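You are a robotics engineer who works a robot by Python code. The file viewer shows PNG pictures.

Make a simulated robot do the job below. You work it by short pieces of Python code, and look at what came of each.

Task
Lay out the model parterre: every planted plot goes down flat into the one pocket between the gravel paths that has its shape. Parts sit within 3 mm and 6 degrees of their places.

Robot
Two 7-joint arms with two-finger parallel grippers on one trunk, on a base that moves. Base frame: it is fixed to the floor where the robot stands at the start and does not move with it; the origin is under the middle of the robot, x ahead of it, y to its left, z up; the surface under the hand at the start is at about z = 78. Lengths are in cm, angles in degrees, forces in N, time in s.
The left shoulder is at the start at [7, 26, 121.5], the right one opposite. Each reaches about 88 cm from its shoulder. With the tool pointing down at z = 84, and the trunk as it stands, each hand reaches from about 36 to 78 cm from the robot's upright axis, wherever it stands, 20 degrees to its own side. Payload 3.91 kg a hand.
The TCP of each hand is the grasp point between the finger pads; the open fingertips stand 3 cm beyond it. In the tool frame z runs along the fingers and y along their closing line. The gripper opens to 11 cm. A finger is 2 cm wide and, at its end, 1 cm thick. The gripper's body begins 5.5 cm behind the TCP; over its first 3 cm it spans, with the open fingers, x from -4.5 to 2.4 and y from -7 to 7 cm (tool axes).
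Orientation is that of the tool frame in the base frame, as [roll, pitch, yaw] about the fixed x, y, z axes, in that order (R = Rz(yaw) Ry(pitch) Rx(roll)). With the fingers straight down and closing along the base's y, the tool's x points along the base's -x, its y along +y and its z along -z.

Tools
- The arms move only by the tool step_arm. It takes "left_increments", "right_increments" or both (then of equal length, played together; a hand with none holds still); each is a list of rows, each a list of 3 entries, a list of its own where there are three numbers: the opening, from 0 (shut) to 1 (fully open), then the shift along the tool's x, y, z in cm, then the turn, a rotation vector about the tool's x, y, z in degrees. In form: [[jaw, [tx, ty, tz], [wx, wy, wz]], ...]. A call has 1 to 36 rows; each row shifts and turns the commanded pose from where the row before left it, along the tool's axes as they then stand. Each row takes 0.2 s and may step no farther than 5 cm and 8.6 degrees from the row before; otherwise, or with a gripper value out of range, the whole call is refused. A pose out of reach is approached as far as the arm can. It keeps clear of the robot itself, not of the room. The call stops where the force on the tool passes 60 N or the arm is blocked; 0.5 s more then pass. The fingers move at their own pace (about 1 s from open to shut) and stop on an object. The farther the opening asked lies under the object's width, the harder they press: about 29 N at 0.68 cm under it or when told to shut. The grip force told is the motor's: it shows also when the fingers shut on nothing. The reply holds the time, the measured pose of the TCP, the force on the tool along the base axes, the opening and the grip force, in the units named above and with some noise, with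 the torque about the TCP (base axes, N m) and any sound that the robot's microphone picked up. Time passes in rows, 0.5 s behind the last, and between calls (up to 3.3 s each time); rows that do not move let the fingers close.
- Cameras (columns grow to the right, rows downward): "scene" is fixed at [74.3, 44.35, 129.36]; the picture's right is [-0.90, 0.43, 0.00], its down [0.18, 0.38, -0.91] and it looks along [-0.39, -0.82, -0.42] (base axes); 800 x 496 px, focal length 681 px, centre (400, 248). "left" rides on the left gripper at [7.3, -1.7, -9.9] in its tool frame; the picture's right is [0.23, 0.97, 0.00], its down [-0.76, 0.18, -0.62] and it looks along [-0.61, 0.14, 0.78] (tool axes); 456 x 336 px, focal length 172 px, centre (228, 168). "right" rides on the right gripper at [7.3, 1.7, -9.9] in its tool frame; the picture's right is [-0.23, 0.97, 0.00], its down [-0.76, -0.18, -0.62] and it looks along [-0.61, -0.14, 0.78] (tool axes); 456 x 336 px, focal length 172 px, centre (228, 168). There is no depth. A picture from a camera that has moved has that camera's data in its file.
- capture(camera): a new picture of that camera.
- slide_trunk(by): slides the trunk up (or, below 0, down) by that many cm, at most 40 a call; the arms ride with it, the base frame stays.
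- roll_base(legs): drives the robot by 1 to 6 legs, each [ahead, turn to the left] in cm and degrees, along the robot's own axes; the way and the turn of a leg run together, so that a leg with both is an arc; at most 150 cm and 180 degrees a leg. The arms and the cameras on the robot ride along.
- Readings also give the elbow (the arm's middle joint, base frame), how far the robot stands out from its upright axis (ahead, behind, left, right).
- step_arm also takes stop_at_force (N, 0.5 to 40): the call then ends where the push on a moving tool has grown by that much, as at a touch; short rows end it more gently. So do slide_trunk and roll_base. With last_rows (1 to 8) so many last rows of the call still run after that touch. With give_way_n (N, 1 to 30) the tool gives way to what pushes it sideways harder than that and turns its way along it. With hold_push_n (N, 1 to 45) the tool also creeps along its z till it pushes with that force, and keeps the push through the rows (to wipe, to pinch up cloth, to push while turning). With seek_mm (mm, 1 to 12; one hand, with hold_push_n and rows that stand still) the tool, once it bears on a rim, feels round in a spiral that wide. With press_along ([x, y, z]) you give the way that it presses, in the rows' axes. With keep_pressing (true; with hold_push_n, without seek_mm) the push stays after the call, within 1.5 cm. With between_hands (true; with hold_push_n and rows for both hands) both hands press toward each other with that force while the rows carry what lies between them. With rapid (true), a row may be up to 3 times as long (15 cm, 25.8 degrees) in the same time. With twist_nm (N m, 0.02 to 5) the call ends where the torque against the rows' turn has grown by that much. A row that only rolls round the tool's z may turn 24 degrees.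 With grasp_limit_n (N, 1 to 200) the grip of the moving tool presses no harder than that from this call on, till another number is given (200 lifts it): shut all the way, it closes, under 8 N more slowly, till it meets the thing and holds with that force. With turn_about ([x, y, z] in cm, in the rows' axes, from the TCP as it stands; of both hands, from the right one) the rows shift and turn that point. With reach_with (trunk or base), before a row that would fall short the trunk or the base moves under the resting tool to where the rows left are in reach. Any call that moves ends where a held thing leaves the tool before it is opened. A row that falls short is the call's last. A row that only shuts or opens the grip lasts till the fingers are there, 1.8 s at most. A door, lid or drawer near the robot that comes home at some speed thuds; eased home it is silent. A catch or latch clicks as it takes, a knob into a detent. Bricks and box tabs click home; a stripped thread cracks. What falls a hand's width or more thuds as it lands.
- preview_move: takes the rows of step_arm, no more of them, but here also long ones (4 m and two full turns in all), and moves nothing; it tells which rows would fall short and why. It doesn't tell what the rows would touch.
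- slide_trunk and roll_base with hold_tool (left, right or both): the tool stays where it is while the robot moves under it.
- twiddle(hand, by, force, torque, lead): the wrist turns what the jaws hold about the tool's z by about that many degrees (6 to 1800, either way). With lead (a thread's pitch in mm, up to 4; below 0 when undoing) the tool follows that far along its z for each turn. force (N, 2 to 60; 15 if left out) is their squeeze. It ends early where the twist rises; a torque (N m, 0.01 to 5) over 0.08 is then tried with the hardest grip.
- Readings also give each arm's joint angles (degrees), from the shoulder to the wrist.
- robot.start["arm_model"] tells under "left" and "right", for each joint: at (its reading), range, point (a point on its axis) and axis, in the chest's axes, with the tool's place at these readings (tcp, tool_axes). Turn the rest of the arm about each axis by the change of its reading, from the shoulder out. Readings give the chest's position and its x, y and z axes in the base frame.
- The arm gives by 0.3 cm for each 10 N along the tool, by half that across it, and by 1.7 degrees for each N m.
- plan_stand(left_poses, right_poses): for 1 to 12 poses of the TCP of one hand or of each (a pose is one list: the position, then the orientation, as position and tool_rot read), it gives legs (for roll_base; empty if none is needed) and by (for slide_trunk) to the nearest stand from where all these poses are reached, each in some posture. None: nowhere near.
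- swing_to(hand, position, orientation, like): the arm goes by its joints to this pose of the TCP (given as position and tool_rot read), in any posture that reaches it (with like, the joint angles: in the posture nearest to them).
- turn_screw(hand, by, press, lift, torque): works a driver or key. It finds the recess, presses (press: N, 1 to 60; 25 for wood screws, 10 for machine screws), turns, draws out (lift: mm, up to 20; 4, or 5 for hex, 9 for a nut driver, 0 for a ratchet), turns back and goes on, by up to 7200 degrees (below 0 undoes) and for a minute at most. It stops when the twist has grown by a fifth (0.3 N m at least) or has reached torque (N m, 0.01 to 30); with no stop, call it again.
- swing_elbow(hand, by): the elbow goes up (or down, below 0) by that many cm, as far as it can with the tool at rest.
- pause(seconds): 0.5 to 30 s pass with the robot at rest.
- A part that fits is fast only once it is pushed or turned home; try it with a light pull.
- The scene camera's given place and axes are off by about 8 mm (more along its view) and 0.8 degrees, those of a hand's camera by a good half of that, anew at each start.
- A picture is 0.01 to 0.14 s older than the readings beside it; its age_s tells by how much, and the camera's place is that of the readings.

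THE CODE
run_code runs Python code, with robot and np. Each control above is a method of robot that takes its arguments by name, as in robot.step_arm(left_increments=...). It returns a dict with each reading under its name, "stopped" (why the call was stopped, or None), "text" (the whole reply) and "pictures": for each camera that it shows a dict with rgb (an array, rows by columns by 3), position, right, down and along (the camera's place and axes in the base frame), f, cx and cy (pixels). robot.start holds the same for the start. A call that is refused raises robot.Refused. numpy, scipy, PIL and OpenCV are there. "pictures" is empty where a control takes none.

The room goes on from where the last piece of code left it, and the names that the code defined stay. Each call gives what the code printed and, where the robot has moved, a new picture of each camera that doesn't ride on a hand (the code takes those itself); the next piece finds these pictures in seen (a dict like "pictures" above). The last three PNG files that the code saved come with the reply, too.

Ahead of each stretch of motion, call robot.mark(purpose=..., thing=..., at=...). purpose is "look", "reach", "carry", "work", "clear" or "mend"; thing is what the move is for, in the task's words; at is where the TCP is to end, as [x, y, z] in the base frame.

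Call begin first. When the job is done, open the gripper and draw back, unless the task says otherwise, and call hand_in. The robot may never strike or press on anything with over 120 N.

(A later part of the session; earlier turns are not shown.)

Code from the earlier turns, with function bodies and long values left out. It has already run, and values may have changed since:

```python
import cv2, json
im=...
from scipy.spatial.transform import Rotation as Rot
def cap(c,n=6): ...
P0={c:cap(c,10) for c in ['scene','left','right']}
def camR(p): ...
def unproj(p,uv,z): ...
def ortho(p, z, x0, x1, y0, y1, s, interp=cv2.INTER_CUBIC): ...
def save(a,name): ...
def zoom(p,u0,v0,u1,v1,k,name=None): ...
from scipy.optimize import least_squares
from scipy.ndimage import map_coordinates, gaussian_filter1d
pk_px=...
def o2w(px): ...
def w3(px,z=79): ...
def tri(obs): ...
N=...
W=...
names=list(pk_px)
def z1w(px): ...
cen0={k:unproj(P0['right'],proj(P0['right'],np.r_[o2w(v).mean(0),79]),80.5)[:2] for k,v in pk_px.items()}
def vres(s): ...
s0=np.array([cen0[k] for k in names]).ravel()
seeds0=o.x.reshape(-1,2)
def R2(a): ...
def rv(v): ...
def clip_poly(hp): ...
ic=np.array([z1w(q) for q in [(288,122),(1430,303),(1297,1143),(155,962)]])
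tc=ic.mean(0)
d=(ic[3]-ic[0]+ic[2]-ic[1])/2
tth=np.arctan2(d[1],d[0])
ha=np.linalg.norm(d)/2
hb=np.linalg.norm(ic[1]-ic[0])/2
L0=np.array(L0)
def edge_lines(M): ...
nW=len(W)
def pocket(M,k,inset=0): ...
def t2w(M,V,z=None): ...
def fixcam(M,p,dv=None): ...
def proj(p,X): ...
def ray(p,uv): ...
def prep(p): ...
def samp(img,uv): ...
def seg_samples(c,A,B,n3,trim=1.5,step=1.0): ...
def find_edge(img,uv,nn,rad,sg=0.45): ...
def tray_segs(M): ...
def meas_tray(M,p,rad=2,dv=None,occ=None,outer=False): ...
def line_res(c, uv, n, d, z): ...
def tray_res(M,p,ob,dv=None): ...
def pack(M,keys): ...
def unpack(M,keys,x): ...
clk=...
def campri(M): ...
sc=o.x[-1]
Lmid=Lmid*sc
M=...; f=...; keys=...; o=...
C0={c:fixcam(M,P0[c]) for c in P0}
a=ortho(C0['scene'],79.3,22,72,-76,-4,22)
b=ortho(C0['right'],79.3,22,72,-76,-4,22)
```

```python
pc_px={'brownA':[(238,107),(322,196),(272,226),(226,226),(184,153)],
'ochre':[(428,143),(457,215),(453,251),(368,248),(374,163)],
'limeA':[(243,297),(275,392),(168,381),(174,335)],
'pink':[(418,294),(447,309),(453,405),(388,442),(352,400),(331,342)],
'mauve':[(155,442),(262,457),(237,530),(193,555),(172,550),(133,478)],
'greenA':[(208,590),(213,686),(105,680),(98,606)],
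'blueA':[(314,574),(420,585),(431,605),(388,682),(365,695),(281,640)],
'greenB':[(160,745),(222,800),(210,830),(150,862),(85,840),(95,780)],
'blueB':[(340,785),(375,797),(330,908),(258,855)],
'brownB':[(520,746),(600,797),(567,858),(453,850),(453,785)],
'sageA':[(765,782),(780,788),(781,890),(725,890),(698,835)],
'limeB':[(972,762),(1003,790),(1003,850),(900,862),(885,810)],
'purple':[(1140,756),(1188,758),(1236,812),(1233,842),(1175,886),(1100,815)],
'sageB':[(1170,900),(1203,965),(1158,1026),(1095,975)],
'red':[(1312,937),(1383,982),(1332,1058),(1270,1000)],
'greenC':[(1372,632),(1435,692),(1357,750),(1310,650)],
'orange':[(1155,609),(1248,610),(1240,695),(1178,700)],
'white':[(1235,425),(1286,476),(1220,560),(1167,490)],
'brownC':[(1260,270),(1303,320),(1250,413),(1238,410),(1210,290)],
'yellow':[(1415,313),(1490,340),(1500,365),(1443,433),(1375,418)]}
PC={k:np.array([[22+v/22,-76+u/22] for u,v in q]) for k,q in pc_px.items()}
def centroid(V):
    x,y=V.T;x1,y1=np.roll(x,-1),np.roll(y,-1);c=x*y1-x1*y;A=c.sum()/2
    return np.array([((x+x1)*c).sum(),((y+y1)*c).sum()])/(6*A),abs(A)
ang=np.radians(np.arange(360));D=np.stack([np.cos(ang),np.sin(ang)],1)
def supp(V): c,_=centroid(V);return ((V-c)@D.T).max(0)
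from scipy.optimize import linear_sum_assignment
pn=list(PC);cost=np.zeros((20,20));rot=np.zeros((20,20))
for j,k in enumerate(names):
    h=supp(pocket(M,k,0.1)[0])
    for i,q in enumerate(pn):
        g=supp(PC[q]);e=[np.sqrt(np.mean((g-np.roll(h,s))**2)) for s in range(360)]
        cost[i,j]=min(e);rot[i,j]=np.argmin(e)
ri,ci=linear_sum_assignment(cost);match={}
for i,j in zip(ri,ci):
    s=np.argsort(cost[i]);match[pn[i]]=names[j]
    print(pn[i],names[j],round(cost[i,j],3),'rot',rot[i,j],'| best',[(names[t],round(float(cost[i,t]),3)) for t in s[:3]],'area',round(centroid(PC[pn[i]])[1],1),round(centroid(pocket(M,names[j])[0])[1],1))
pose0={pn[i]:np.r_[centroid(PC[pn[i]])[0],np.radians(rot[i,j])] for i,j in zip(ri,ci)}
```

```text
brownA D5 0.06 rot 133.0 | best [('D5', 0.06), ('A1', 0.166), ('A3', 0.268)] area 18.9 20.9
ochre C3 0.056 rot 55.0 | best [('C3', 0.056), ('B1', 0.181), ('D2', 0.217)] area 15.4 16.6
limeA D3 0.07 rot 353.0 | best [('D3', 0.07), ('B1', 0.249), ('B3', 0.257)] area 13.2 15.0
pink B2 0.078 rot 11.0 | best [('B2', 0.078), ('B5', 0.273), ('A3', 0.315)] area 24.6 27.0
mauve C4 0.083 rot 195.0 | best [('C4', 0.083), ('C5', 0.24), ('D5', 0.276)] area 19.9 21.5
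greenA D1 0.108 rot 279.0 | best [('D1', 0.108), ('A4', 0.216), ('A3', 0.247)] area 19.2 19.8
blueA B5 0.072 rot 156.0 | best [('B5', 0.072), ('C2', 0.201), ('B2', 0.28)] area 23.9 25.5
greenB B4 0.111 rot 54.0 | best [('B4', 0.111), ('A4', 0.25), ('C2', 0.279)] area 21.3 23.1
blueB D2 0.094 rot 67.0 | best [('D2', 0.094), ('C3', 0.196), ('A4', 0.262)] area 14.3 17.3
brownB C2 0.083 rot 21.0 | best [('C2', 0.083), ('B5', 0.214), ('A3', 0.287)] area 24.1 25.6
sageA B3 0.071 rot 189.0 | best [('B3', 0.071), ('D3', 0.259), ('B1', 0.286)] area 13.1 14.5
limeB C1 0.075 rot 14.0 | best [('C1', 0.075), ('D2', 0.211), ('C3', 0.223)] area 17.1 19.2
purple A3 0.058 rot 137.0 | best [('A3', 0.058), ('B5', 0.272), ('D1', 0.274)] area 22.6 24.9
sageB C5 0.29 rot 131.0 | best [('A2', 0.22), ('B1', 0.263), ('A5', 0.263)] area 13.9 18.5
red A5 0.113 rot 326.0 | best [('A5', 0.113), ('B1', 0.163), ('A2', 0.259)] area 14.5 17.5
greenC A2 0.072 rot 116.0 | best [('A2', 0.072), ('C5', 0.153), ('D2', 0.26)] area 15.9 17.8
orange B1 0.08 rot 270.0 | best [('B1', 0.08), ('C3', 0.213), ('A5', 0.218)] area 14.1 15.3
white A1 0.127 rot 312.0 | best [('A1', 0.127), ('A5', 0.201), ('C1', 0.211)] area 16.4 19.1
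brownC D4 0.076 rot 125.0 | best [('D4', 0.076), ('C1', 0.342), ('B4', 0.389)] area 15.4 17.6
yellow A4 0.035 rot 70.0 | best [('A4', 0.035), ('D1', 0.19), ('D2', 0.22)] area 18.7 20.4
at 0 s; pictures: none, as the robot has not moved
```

```python
M['pz']=np.array([79.27,0.68,0.12]) # top z, thickness, clearance
def shape(M,q):
    k=match[q];V,T=pocket(M,k,M['pz'][2]);c=PCEN[k]
    n,d=edge_lines(M);T=np.array(T)
    return V-c,T,c
PCEN={k:centroid(pocket(M,k,0.1)[0])[0] for k in names}
def pT(M,pose,z=None):
    T=np.eye(4);T[:2,:2]=R2(pose[2]);T[:3,3]=[pose[0],pose[1],M['pz'][0] if z is None else z];return T
def app(T,X): return np.asarray(X)@T[:3,:3].T+T[:3,3]
def h3(V,z): V=np.asarray(V);return np.concatenate([V,np.full(V.shape[:-1]+(1,),z)],-1)
SH={q:np.zeros(2) for q in pn}
def shrub_pts(q,r=1.3,h=3.1):
    a=np.linspace(0,2*np.pi,16,endpoint=False);c=np.stack([np.cos(a),np.sin(a)],1)
    return np.vstack([h3(c*r+SH[q],0.2),h3(c*r+SH[q],h-.8),h3(c*r*.6+SH[q],h)])
def fillhull(m,c,X):
    if ((X-c['position'])@c['R'][:,2]).min()<1.5: return
    uv=proj(c,X)-.5
    if np.abs(uv).max()>5000: return
    cv2.fillConvexPoly(m,cv2.convexHull((uv*8).round().astype(np.int32)),1,shift=3)
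def body_pts(M,q,grow=0.):
    V=pocket(M,match[q],M['pz'][2]-grow)[0]-PCEN[match[q]];return np.vstack([h3(V,0),h3(V,-M['pz'][1])])
def occ_mask(M,c,Ts,bodies=(),tray=False,dil=3):
    m=np.zeros(c['rgb'].shape[:2],np.uint8)
    for q,T in Ts.items():
        fillhull(m,c,app(T,shrub_pts(q)))
        if q in bodies: fillhull(m,c,app(T,body_pts(M,q)))
    if tray:
        a,b=M['dims'][:2]+M['dims'][2]+.1;V=np.array([[a,b],[-a,b],[-a,-b],[a,-b]])
        fillhull(m,c,np.vstack([t2w(M,V),t2w(M,V,M['pz'][0]-M['pz'][1])]))
    return cv2.dilate(m,np.ones((dil,dil),np.uint8))>0
def meas_piece(M,p,q,T,rad=2,occ=None,dv=None,c=None):
    prep(p);c=c or fixcam(M,p,dv);V,tags,cen=shape(M,q);n,d=edge_lines(M);th=M['pz'][1];out=[]
    img=p['rgb'][...,0]
    for i in range(len(V)):
        A,B=V[i],V[(i+1)%len(V)];n3=T[:3,:3]@np.r_[n[tags[i]],0]
        mid=app(T,np.r_[(A+B)/2,0]);facing=(c['position']-mid)@n3>0
        todo=[(0,0,1)]
        if facing:
            u0=proj(c,mid);tt=proj(c,app(T,np.r_[B,0]))-u0;tt/=np.linalg.norm(tt)+1e-9;dd=proj(c,app(T,np.r_[(A+B)/2,-th]))-u0
            hp=abs(tt[0]*dd[1]-tt[1]*dd[0]);todo=[(1,-th,1)]+([(2,0,-1)] if hp>2.5 else [])
        for kind,z,sg in todo:
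            r=seg_samples(c,app(T,np.r_[A,z]),app(T,np.r_[B,z]),n3)
            if r is None: continue
            X,uv,nn=r;s,g,ok=find_edge(img,uv,nn*sg,rad);u=uv+s[:,None]*nn*sg
            qi=u.astype(int).clip(0,[img.shape[1]-1,img.shape[0]-1])
            ok&=(g>(6 if kind==2 else 8))&~p['grip'][qi[:,1],qi[:,0]]
            if occ is not None: ok&=~occ[qi[:,1],qi[:,0]]
            out.append(np.c_[u,np.full(len(u),tags[i]),np.full(len(u),kind)][ok])
    return np.vstack(out) if out else np.zeros((0,4))
def piece_res(M,c,q,T,ob):
    if len(ob)==0: return np.zeros(0)
    n,d=edge_lines(M);t=ob[:,2].astype(int);Ri=T[:3,:3].T
    cl=dict(c);cl['position']=Ri@(c['position']-T[:3,3]);cl['R']=Ri@c['R']
    return line_res(cl,ob[:,:2],n[t],d[t]-M['pz'][2]-n[t]@PCEN[match[q]],np.where(ob[:,3]==1,-M['pz'][1],0.))
def rob(e): return np.sign(e)*np.sqrt(np.log1p(e*e))
def fit_piece(M,q,pose,views,rads=(3,2,1.5)):
    for rad in rads:
        ob=[meas_piece(M,p,q,pT(M,pose),rad,occ,c=c) for p,c,occ in views]
        def f(x): return np.concatenate([rob(piece_res(M,v[1],q,pT(M,x),o)/0.4) for v,o in zip(views,ob)]+[(x-pose)/[.5,.5,.2]])
        pose=least_squares(f,pose).x
    r=np.concatenate([piece_res(M,v[1],q,pT(M,pose),o) for v,o in zip(views,ob)])
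    return pose,ob,r
def draw(M,c,Ts,k=4,box=None,tray=True,obs=None,name='z1.png'):
    H,Wd=c['rgb'].shape[:2];u0,v0,u1,v1=box or (0,0,Wd,H)
    a=np.clip(zoom(c,u0,v0,u1,v1,k),0,255).astype(np.uint8).copy()
    def pl(X,col,closed=True):
        if ((X-c['position'])@c['R'][:,2]).min()<1: return
        cv2.polylines(a,[(((proj(c,X)-[u0,v0])*k-.5)*8).round().astype(np.int32)],closed,col,1,cv2.LINE_AA,3)
    if tray:
        for kk in names: pl(t2w(M,pocket(M,kk)[0]),(0,120,255))
    for q,T in Ts.items():
        V=shape(M,q)[0];pl(app(T,h3(V,0)),(255,255,0));pl(app(T,np.array([np.r_[SH[q],0],np.r_[SH[q],2.9]])),(255,0,255),False)
    if obs is not None:
        for u in obs: cv2.circle(a,tuple(((u[:2]-[u0,v0])*k).astype(int)),1,(255,0,0),-1)
    if name: save(a,name)
    return a
PP=dict(pose0)
Ts={q:pT(M,PP[q]) for q in pn}
views=[(P0[c],C0[c],occ_mask(M,C0[c],Ts,tray=True)) for c in P0]
# sageB: try all turns
res=[]
for a in range(0,360,15):
    ps,ob,r=fit_piece(M,'sageB',np.r_[PP['sageB'][:2],np.radians(a)],views,(5,3,1.5));res.append(((np.abs(r)<.5).sum(),a,ps))
res.sort(key=lambda t:-t[0]);print([(t[0],t[1],t[2].round(2)) for t in res[:5]]);PP['sageB']=res[0][2]
for q in pn:
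    PP[q],ob,r=fit_piece(M,q,PP[q],views);print(q,match[q],PP[q][:2].round(2),np.degrees(PP[q][2]).round(1),[len(o) for o in ob],r.mean().round(2),r.std().round(2))
Ts={q:pT(M,PP[q]) for q in pn}
draw(M,C0['scene'],Ts,4,(160,190,530,480),name='z1.png');draw(M,C0['right'],Ts,4,(90,0,456,200),name='z2.png');
```

```text
[(np.int64(102), 90, array([ 66.04, -23.88,   2.22])), (np.int64(102), 150, array([ 66.03, -23.88,   2.22])), (np.int64(101), 105, array([ 66.03, -23.88,   2.22])), (np.int64(101), 120, array([ 66.03, -23.88,   2.22])), (np.int64(101), 135, array([ 66.03, -23.88,   2.22]))]
brownA D5 [ 29.79 -64.8 ] 133.5 [28, 0, 80] 0.36 0.43
ochre C3 [ 31.18 -57.34] 55.2 [35, 0, 62] 0.24 0.46
limeA D3 [ 37.94 -66.02] 352.4 [25, 0, 46] 0.22 0.26
pink B2 [ 38.64 -58.05] 11.5 [36, 0, 82] 0.36 0.46
mauve C4 [ 44.39 -67.2 ] 194.2 [56, 0, 42] 0.13 0.34
greenA D1 [ 51.06 -68.83] 276.4 [43, 0, 30] 0.15 0.3
blueA B5 [ 50.58 -59.87] 156.8 [55, 0, 42] 0.19 0.27
greenB B4 [ 58.81 -69.32] 55.5 [32, 0, 17] 0.17 0.27
blueB D2 [ 60.53 -61.58] 66.3 [70, 13, 18] 0.13 0.26
brownB C2 [ 58.76 -52.4 ] 23.0 [65, 30, 33] 0.18 0.25
sageA B3 [ 60.43 -42.12] 188.9 [75, 17, 18] 0.12 0.27
limeB C1 [ 59.19 -32.88] 16.3 [85, 15, 10] 0.17 0.28
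purple A3 [ 59.15 -22.75] 133.8 [126, 0, 25] 0.19 0.37
sageB C5 [ 66.03 -23.88] 127.3 [128, 3, 0] 0.23 0.38
red A5 [ 67.36 -15.78] 327.7 [141, 17, 23] 0.16 0.4
greenC A2 [ 53.19 -13.78] 115.1 [134, 22, 42] 0.2 0.39
orange B1 [ 51.63 -21.38] 269.0 [98, 0, 43] 0.17 0.35
white A1 [ 44.32 -20.32] 312.2 [117, 30, 67] 0.2 0.42
brownC D4 [ 37.19 -19.06] 125.2 [114, 42, 97] 0.19 0.38
yellow A4 [ 39.06 -10.71] 70.0 [118, 44, 29] 0.22 0.37
at 0 s; pictures: z1.png, z2.png
```

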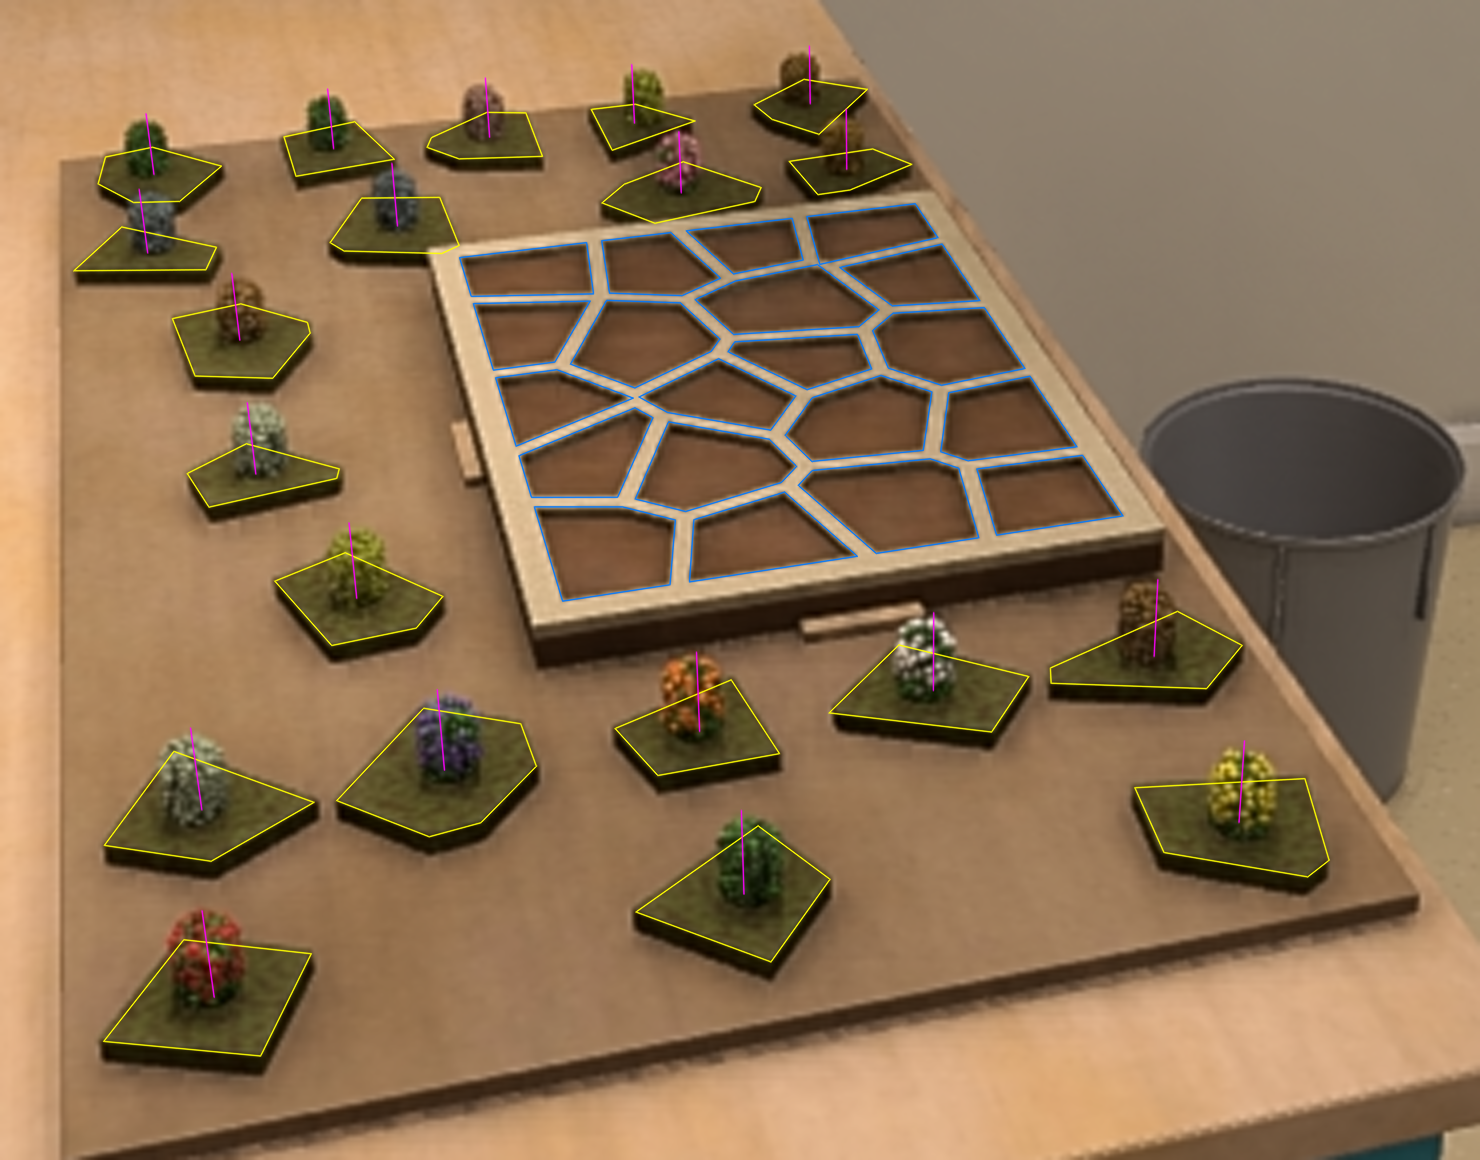

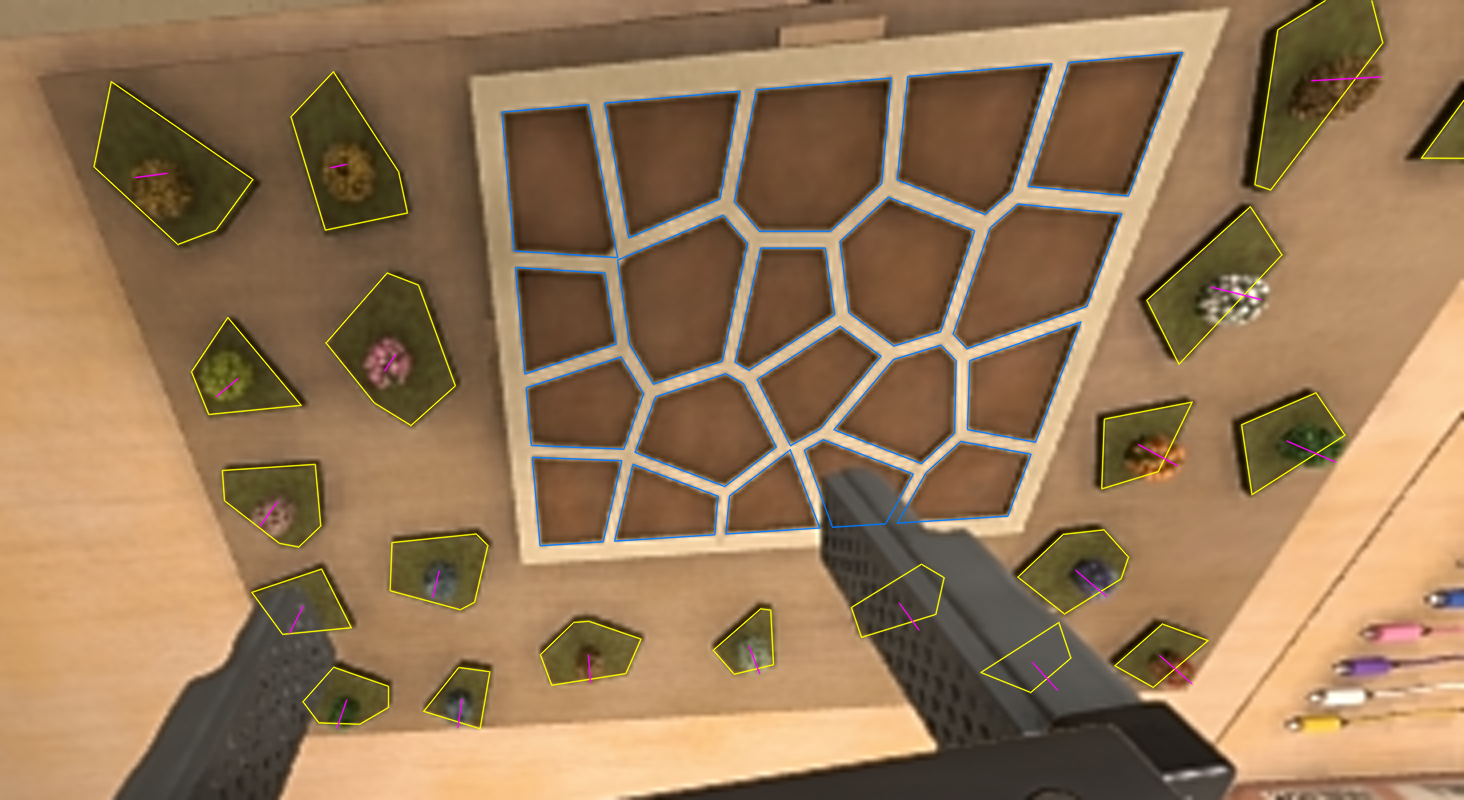

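```python
# add the two tiny walls from the Voronoi seeds
def refit_seeds(M):
    n,d=edge_lines(M);dc=d[:nW]+M['dims'][3]/2
    def f(s):
        S=dict(zip(names,s.reshape(-1,2)));r=[]
        for i,(a,b,p,q) in enumerate(W[:40]):
            m=(S[a]+S[b])/2;nn=S[b]-S[a];nn/=np.linalg.norm(nn);t=np.array([-n[i,1],n[i,0]]);L=np.linalg.norm(z1w(N[p])-z1w(N[q]))/2
            c0=Lmid[i]+n[i]*(dc[i]-n[i]@Lmid[i])
            r+=[(c0+t*L-m)@nn,(c0-t*L-m)@nn]
        return np.array(r)
    o=least_squares(f,((seeds0-tc)@R2(tth)).ravel());return dict(zip(names,o.x.reshape(-1,2))),o.fun
S,e=refit_seeds(M);print('voronoi rms',e.std(),np.abs(e).max())
for a,b,p,q in [('A1','B2','n1','n1b'),('C3','D3','n18','n18b')]:
    n=S[b]-S[a];n/=np.linalg.norm(n);mid=((z1w(N[p])+z1w(N[q]))/2-tc)@R2(tth)
    W.append((a,b,p,q));Lmid=np.vstack([Lmid,mid]);M['lines']=np.vstack([M['lines'],[np.arctan2(n[1],n[0]),((S[a]+S[b])/2-mid)@n]])
nW=len(W)
M['poses']=np.array([PP[q] for q in pn]);M['pb']=np.zeros(3)
for it in range(2):
    C0={c:fixcam(M,P0[c]) for c in P0};Ts={q:pT(M,M['poses'][i]) for i,q in enumerate(pn)}
    occ={c:occ_mask(M,C0[c],Ts,tray=True) for c in P0}
    obs={c:meas_tray(M,P0[c],1.25) for c in P0}
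    ob2={(c,q):meas_piece(M,P0[c],q,Ts[q],1.5,occ[c]) for c in P0 for q in pn}
    keys=['tray','dims','cam_scene','cam_left','cam_right','in_scene','in_left','in_right','pz','poses'];M0=dict(M)
    def f(x):
        m=unpack(M,keys,x);cs={c:fixcam(m,P0[c]) for c in P0}
        r=[rob(tray_res(m,P0[c],obs[c])/0.3) for c in P0]
        r+=[rob((piece_res(m,cs[c],q,pT(m,m['poses'][i]),ob2[c,q]))/0.4) for c in P0 for i,q in enumerate(pn)]
        return np.concatenate(r+[campri(m),[(m['dims'][2]-1.1)/.1]]+[m['in_'+c]/[.0005,.0002,.15] for c in P0])
    o=least_squares(f,pack(M,keys),x_scale='jac',max_nfev=10);M=unpack(M,keys,o.x)
print({k:M[k].round(4) for k in keys if k!='poses'})
C0={c:fixcam(M,P0[c]) for c in P0}
for c in P0:
    ob=np.vstack([ob2[c,q] for q in pn]);r=np.concatenate([piece_res(M,C0[c],q,pT(M,M['poses'][i]),ob2[c,q]) for i,q in enumerate(pn)])
    print(c,[(k,int((ob[:,3]==k).sum()),np.median(r[ob[:,3]==k]).round(2),r[ob[:,3]==k].std().round(2)) for k in range(3) if (ob[:,3]==k).any()])
from scipy.optimize import linprog
for q in pn:
    V,T,c=shape(M,q);n,d=edge_lines(M);r=linprog([0,0,-1],A_ub=np.c_[n[T],np.ones(len(T))],b_ub=d[T]-M['pz'][2],bounds=[(None,None)]*3)
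    i=pn.index(q);SH[q]=r.x[:2]-c;print(q,SH[q].round(2),r.x[2].round(2),'seed',(S[match[q]]-c).round(2))
Ts={q:pT(M,M['poses'][i]) for i,q in enumerate(pn)}
draw(M,C0['scene'],Ts,4,(160,190,530,480),name='z1.png');draw(M,C0['right'],Ts,4,(90,0,456,200),name='z2.png');
```

```text
voronoi rms 0.009320695746394304 0.03945659696486177
{'tray': array([ 42.3458, -39.3232,  -0.1564,  80.4939]), 'dims': array([ 9.4475, 12.8251,  1.1   ,  0.616 ]), 'cam_scene': array([-0.4969,  0.0164,  1.3937, -0.0104,  0.0016, -0.0093]), 'cam_left': array([ 0.2399,  0.0624, -0.5167,  0.    , -0.0008,  0.0027]), 'cam_right': array([-5.060e-02, -1.840e-02,  3.912e-01, -2.800e-03,  7.800e-03,
       -3.000e-04]), 'in_scene': array([ 1.000e-04,  0.000e+00, -1.458e-01]), 'in_left': array([ 0.0001, -0.0001, -0.0959]), 'in_right': array([ 0.0001, -0.    , -0.0992]), 'pz': array([7.93674e+01, 6.84400e-01, 4.45000e-02])}
scene [(0, 384, np.float64(-0.02), np.float64(0.17)), (1, 649, np.float64(-0.01), np.float64(0.12)), (2, 621, np.float64(-0.0), np.float64(0.17))]
left [(0, 76, np.float64(-0.06), np.float64(0.12)), (1, 168, np.float64(0.04), np.float64(0.12))]
right [(0, 292, np.float64(0.01), np.float64(0.18)), (1, 498, np.float64(-0.0), np.float64(0.13)), (2, 46, np.float64(0.08), np.float64(0.13))]
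brownA [-0.18 -0.34] 2.03 seed [0.71 0.15]
ochre [ 0.19 -0.26] 1.81 seed [-0.64 -0.16]
limeA [-0.1  -0.03] 1.74 seed [0.75 0.27]
pink [-0.14 -0.09] 2.44 seed [0.12 0.35]
mauve [-0.18 -0.07] 2.19 seed [ 0.78 -0.72]
greenA [-0.26  0.05] 2.02 seed [ 0.12 -0.65]
blueA [-0.07 -0.19] 2.34 seed [0.09 0.55]
greenB [0.11 0.2 ] 2.27 seed [-0.12 -0.61]
blueB [-0.12 -0.48] 1.76 seed [0.61 0.24]
brownB [-0.18  0.08] 2.34 seed [0.21 0.32]
sageA [-0.23  0.22] 1.75 seed [0.41 0.34]
limeB [-0.01  0.58] 1.92 seed [-0.72 -0.81]
purple [0.09 0.4 ] 2.35 seed [-0.09  0.34]
sageB [-0.04 -0.15] 2.02 seed [-0.38  0.84]
red [-0.02 -0.  ] 2.02 seed [-0.34  0.44]
greenC [ 0.09 -0.14] 1.94 seed [-0.65 -0.72]
orange [-0.03 -0.08] 1.81 seed [ 0.97 -0.53]
white [ 0.34 -0.03] 1.92 seed [-0.56  0.19]
brownC [0.42 0.33] 1.82 seed [-0.62 -0.14]
yellow [0.07 0.33] 2.02 seed [-0.44 -0.17]
at 0 s; pictures: z1.png, z2.png
```

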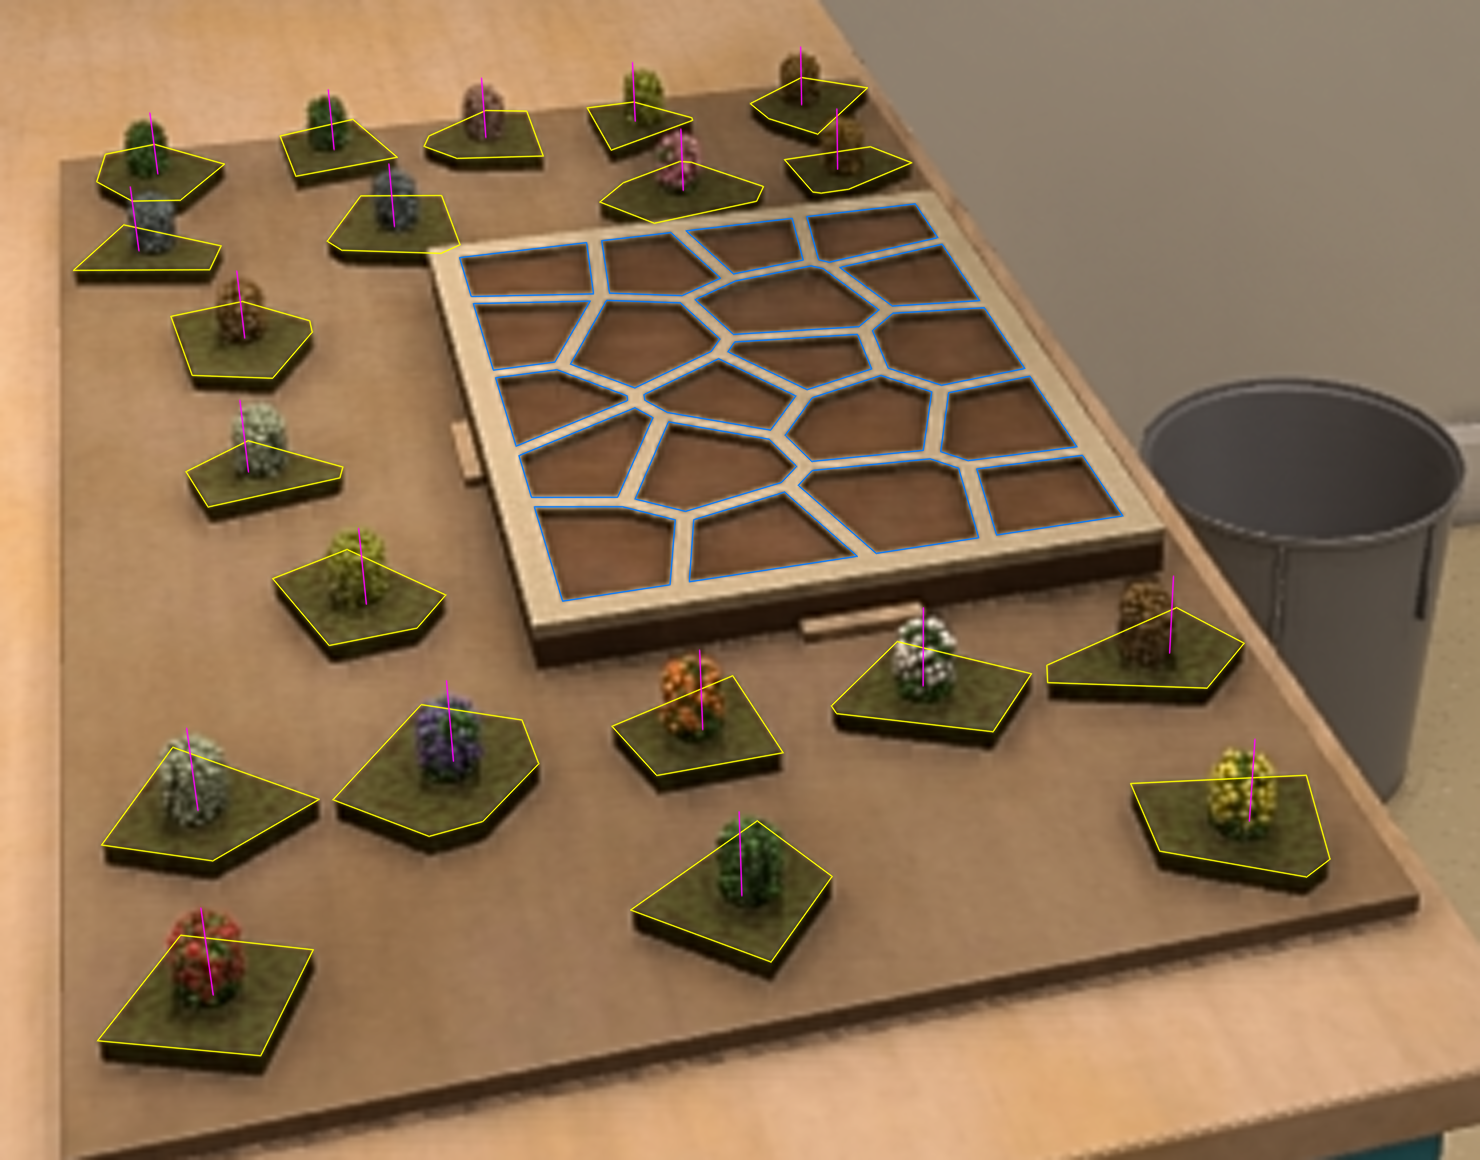

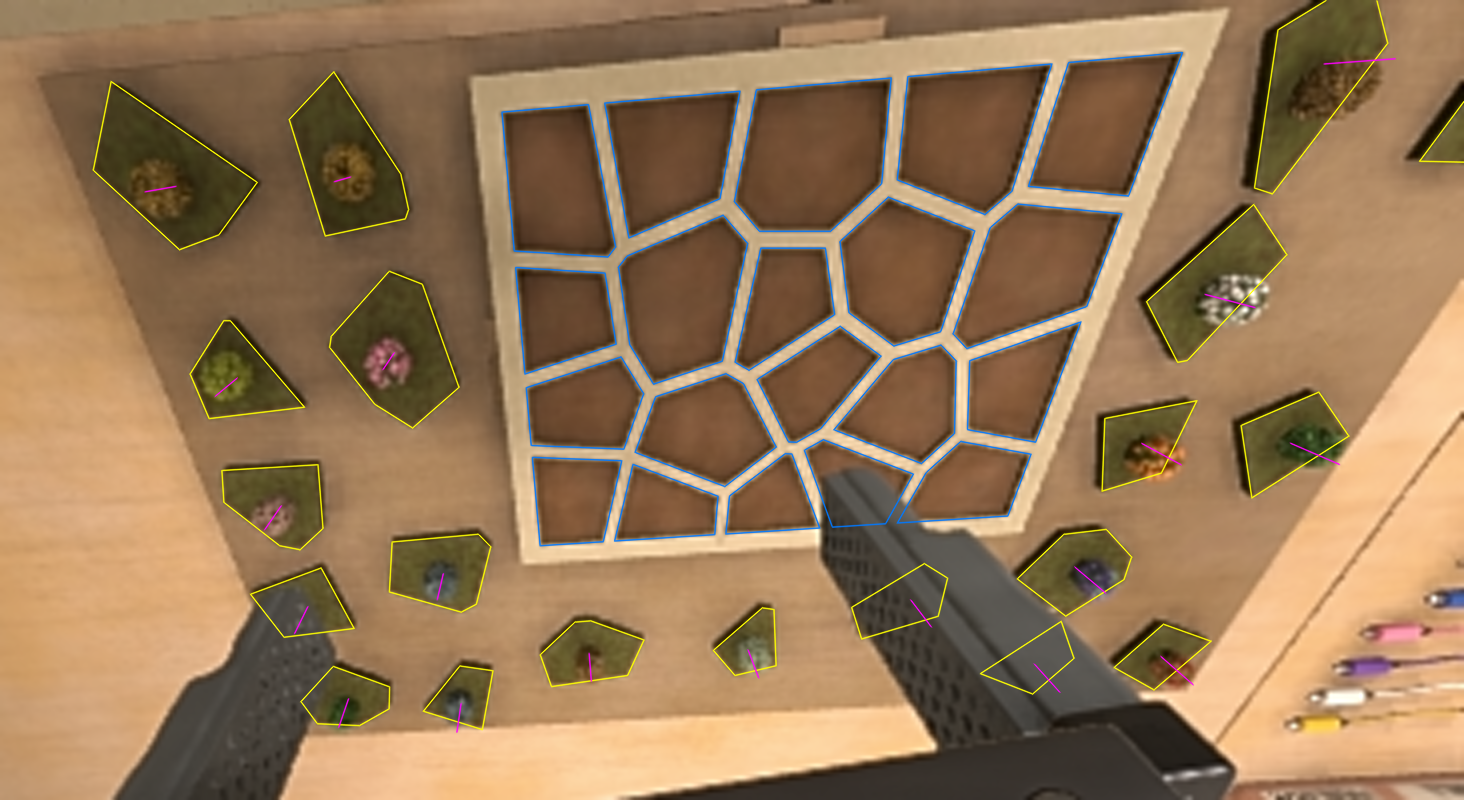

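```python
AM=robot.start['arm_model']['right']
qa=np.array(AM['at']);JP=np.array(AM['point']);JA=np.array(AM['axis']);JA/=np.linalg.norm(JA,axis=1)[:,None];JR=np.array(AM['range'])
R0=np.diag([-1.,1,-1])
def fk(q):
    R=np.eye(3);t=np.zeros(3);pts=[];ax=[]
    for i in range(7):
        pts.append(R@JP[i]+t);ax.append(R@JA[i])
        Ri=rv(JA[i]*np.radians(q[i]-qa[i]));t=t+R@(JP[i]-Ri@JP[i]);R=R@Ri
    return R@np.array(AM['tcp'])+t,R@R0,np.array(pts),np.array(ax)
def Rz(a): return rv([0,0,np.radians(a)])
for q4 in [2,10,20,30,40,60,90,120,144]:
    q=qa.copy();q[3]=q4;pts=fk(q)[2];print(q4,np.linalg.norm(pts[5]-pts[1]).round(1),end='; ')
print()
def ik_margin(pos,n=6,seed=0):
    # best joint margin for tool straight down at chest-frame pos (joint 7 free)
    best=(-99,None);rs=np.random.RandomState(seed)
    from scipy.optimize import minimize
    for k in range(n):
        q0=qa.copy() if k==0 else JR[:,0]+(JR[:,1]-JR[:,0])*rs.uniform(.2,.8,7)
        def eq(x):
            p,R,_,_=fk(np.r_[x[:6]*57.3,qa[6]]);return np.r_[(p-pos)/50,R[0,2],R[1,2]]
        def iq(x): return np.r_[x[:6]-JR[:6,0]/57.3-x[6],JR[:6,1]/57.3-x[:6]-x[6]]
        o=minimize(lambda x:-x[6],np.r_[q0[:6]/57.3,0],constraints=[{'type':'eq','fun':eq},{'type':'ineq','fun':iq}],method='SLSQP',options={'maxiter':60})
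        if np.abs(eq(o.x)).max()<1e-3 and fk(np.r_[o.x[:6]*57.3,0])[1][2,2]<0 and o.x[6]*57.3>best[0]: best=(o.x[6]*57.3,o.x[:6]*57.3)
    return best
pts={'greenB':(58.8,-69.3,82.9),'blueB':(60.5,-61.6,82.9),'greenA':(51,-68.8,82.9),'red':(67.4,-15.8,82.9),'yellow':(39,-10.7,88),'A5':(36.9,-29.5,88),'A1':(33.5,-48.5,88),'brownA':(29.8,-64.8,88)}
for (bx,by,bh,tz) in [(0,0,0,0),(0,0,0,-8),(0,0,0,-15),(4,0,8,-5),(4,0,8,-10),(3,0,15,-5)]:
    print((bx,by,bh,tz),{k:round(ik_margin(Rz(-bh)@(np.array(v)-[bx,by,121.5+tz]),2)[0]) for k,v in pts.items()})
print(robot.plan_stand(right_poses=[[*v,180,0,-90] for v in pts.values()]))
save(zoom(P0['scene'],520,0,720,200,6),'z1.png')
```

```text
2 64.8; 10 65.0; 20 64.8; 30 64.2; 40 63.1; 60 59.5; 90 51.0; 120 39.4; 144 28.8; 
(0, 0, 0, 0) {'greenB': -99, 'blueB': -24, 'greenA': -16, 'red': -35, 'yellow': -20, 'A5': 0, 'A1': 19, 'brownA': 39}
(0, 0, 0, -8) {'greenB': -22, 'blueB': -10, 'greenA': -1, 'red': -32, 'yellow': -17, 'A5': 5, 'A1': 15, 'brownA': 32}
(0, 0, 0, -15) {'greenB': -10, 'blueB': -1, 'greenA': 9, 'red': -32, 'yellow': -16, 'A5': 3, 'A1': 13, 'brownA': 26}
(4, 0, 8, -5) {'greenB': -7, 'blueB': 0, 'greenA': 13, 'red': -14, 'yellow': -14, 'A5': -6, 'A1': 7, 'brownA': 30}
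(4, 0, 8, -10) {'greenB': 3, 'blueB': 9, 'greenA': 24, 'red': -11, 'yellow': -12, 'A5': -9, 'A1': 5, 'brownA': 26}
(3, 0, 15, -5) {'greenB': -1, 'blueB': 7, 'greenA': 33, 'red': -7, 'yellow': -10, 'A5': -8, 'A1': 7, 'brownA': 23}
{'stopped': None, 'text': 'legs: [[0.0, -90.0], [15.0, 0.0], [0.0, 120.0]]\nby: -40.0', 'legs': [[0.0, -90.0], [15.0, 0.0], [0.0, 120.0]], 'by': -40.0, 'pictures': {}}
at 0 s; pictures: scene, z1.png
```

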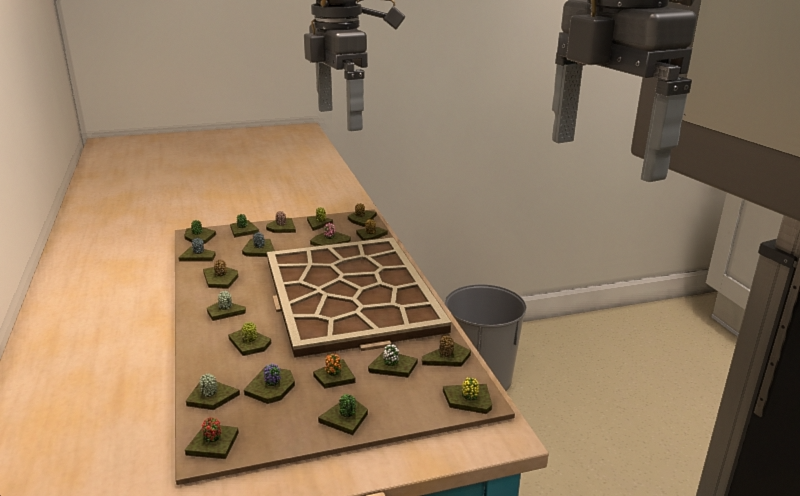

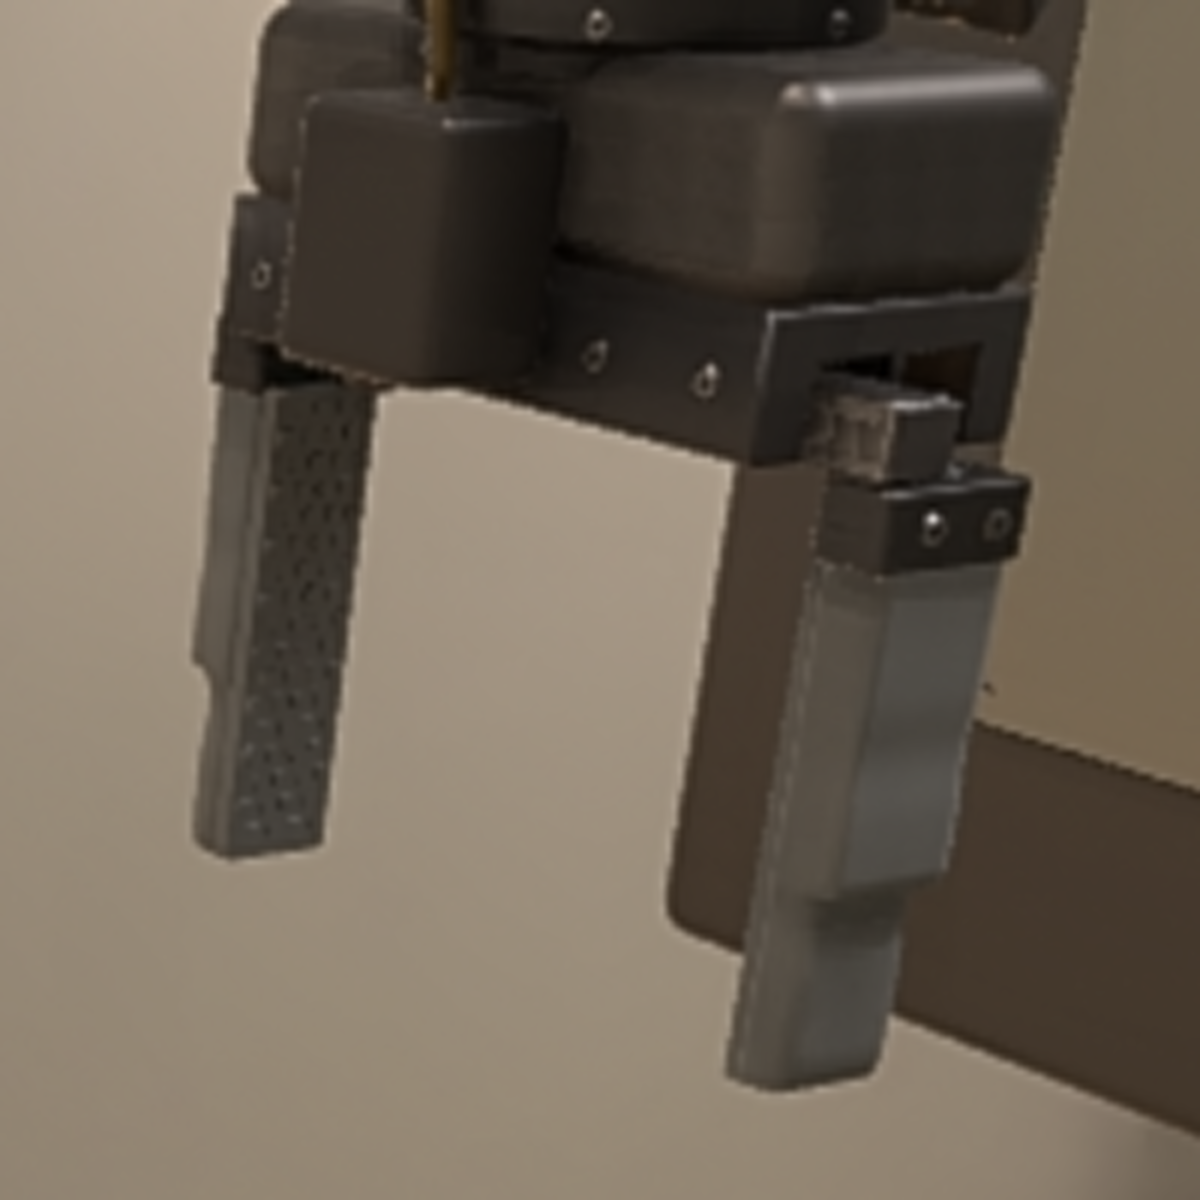

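```python
import time
def rodb(a,t):
    K=np.array([[0,-a[2],a[1]],[a[2],0,-a[0]],[-a[1],a[0],0]]);return np.eye(3)+np.sin(t)[:,None,None]*K+(1-np.cos(t))[:,None,None]*(K@K)
def fkb(Q):
    n=len(Q);R=np.tile(np.eye(3),(n,1,1));t=np.zeros((n,3));P=[]
    for i in range(7):
        P.append(R@JP[i]+t);Ri=rodb(JA[i],np.radians(Q[:,i]-qa[i]));t=t+np.einsum('nij,nj->ni',R,JP[i]-Ri@JP[i]);R=R@Ri
    return R@np.array(AM['tcp'])+t,R@R0,np.stack(P,1)
# sample q1..q4, solve q5,q6 for tool down (gimbal), bin by position
rs=np.random.RandomState(0);t0=time.time();out=[]
for rep in range(12):
    n=250000;Q=np.tile(qa,(n,1));Q[:,:4]=JR[:4,0]+(JR[:4,1]-JR[:4,0])*rs.rand(n,4)
    R=np.tile(np.eye(3),(n,1,1))
    for i in range(4): R=R@rodb(JA[i],np.radians(Q[:,i]-qa[i]))
    g=-R[:,2,:]  # world down in forearm frame (at reference)
    a5,a6=JA[4],JA[5];z0=np.array([0,0,-1.])
    # need R5 R6 z0 = g ; a5.g = a5.(R6 z0)
    A=a5@(z0-a6*(a6@z0));B=a5@np.cross(a6,z0);Cc=g@a5-(a5@a6)*(a6@z0);rr=np.hypot(A,B);ph=np.arctan2(B,A)
    for sg in (1,-1):
        t6=ph+sg*np.arccos(np.clip(Cc/rr,-1,1));v=rodb(a6,t6)@z0
        vp=v-np.outer(v@a5,a5);gp=g-np.outer(g@a5,a5);t5=np.arctan2(np.cross(vp,gp)@a5,(vp*gp).sum(1))
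        Q2=Q.copy();Q2[:,4]=(qa[4]+np.degrees(t5)+180)%360-180;Q2[:,5]=(qa[5]+np.degrees(t6)+180)%360-180
        mg=np.minimum(Q2[:,:6]-JR[:6,0],JR[:6,1]-Q2[:,:6]).min(1);ok=mg>0
        p,Rt,Pp=fkb(Q2[ok]);k=(p[:,2]>-50)&(p[:,2]<-5)&(p[:,0]>5)
        out.append(np.c_[p,mg[ok],Q2[ok][:,:6],Pp[:,3]][k])
DB=np.vstack(out);print(DB.shape,time.time()-t0)
import matplotlib;matplotlib.use('Agg');import matplotlib.pyplot as plt
fig,ax=plt.subplots(2,4,figsize=(20,10))
for j,z in enumerate([-38,-30,-22,-14]):
    for i,fam in enumerate([DB[:,6]>-30,DB[:,6]<=-30]):
        d=DB[(np.abs(DB[:,2]-z)<2.5)&fam];G=np.full((24,36),np.nan);ix=(d[:,0]/3.333).astype(int);iy=((d[:,1]+100)/3.333).astype(int);k=(ix<24)&(iy>=0)&(iy<36)
        G[:]=-1;np.maximum.at(G,(ix[k],iy[k]),d[k,3]);G[G<0]=np.nan
        im=ax[i,j].imshow(G,extent=(-100,20,80,0),vmin=0,vmax=35,cmap='jet');ax[i,j].set_title(f'dz {z} fam {i}');ax[i,j].grid()
        ax[i,j].plot(M['poses'][:,1],M['poses'][:,0],'k.');pc=t2w(M,np.array([PCEN[k] for k in names]));ax[i,j].plot(pc[:,1],pc[:,0],'wx')
plt.colorbar(im);plt.tight_layout();plt.savefig('z1.png',dpi=80)
```

```text
(443061, 13) 11.672958850860596
Traceback (most recent call last):
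  File "code12", line 28, in <module>
    import matplotlib;matplotlib.use('Agg');import matplotlib.pyplot as plt
    ^^^^^^^^^^^^^^^^^
ModuleNotFoundError: No module named 'matplotlib'
at 0 s; pictures: none, as the robot has not moved
```

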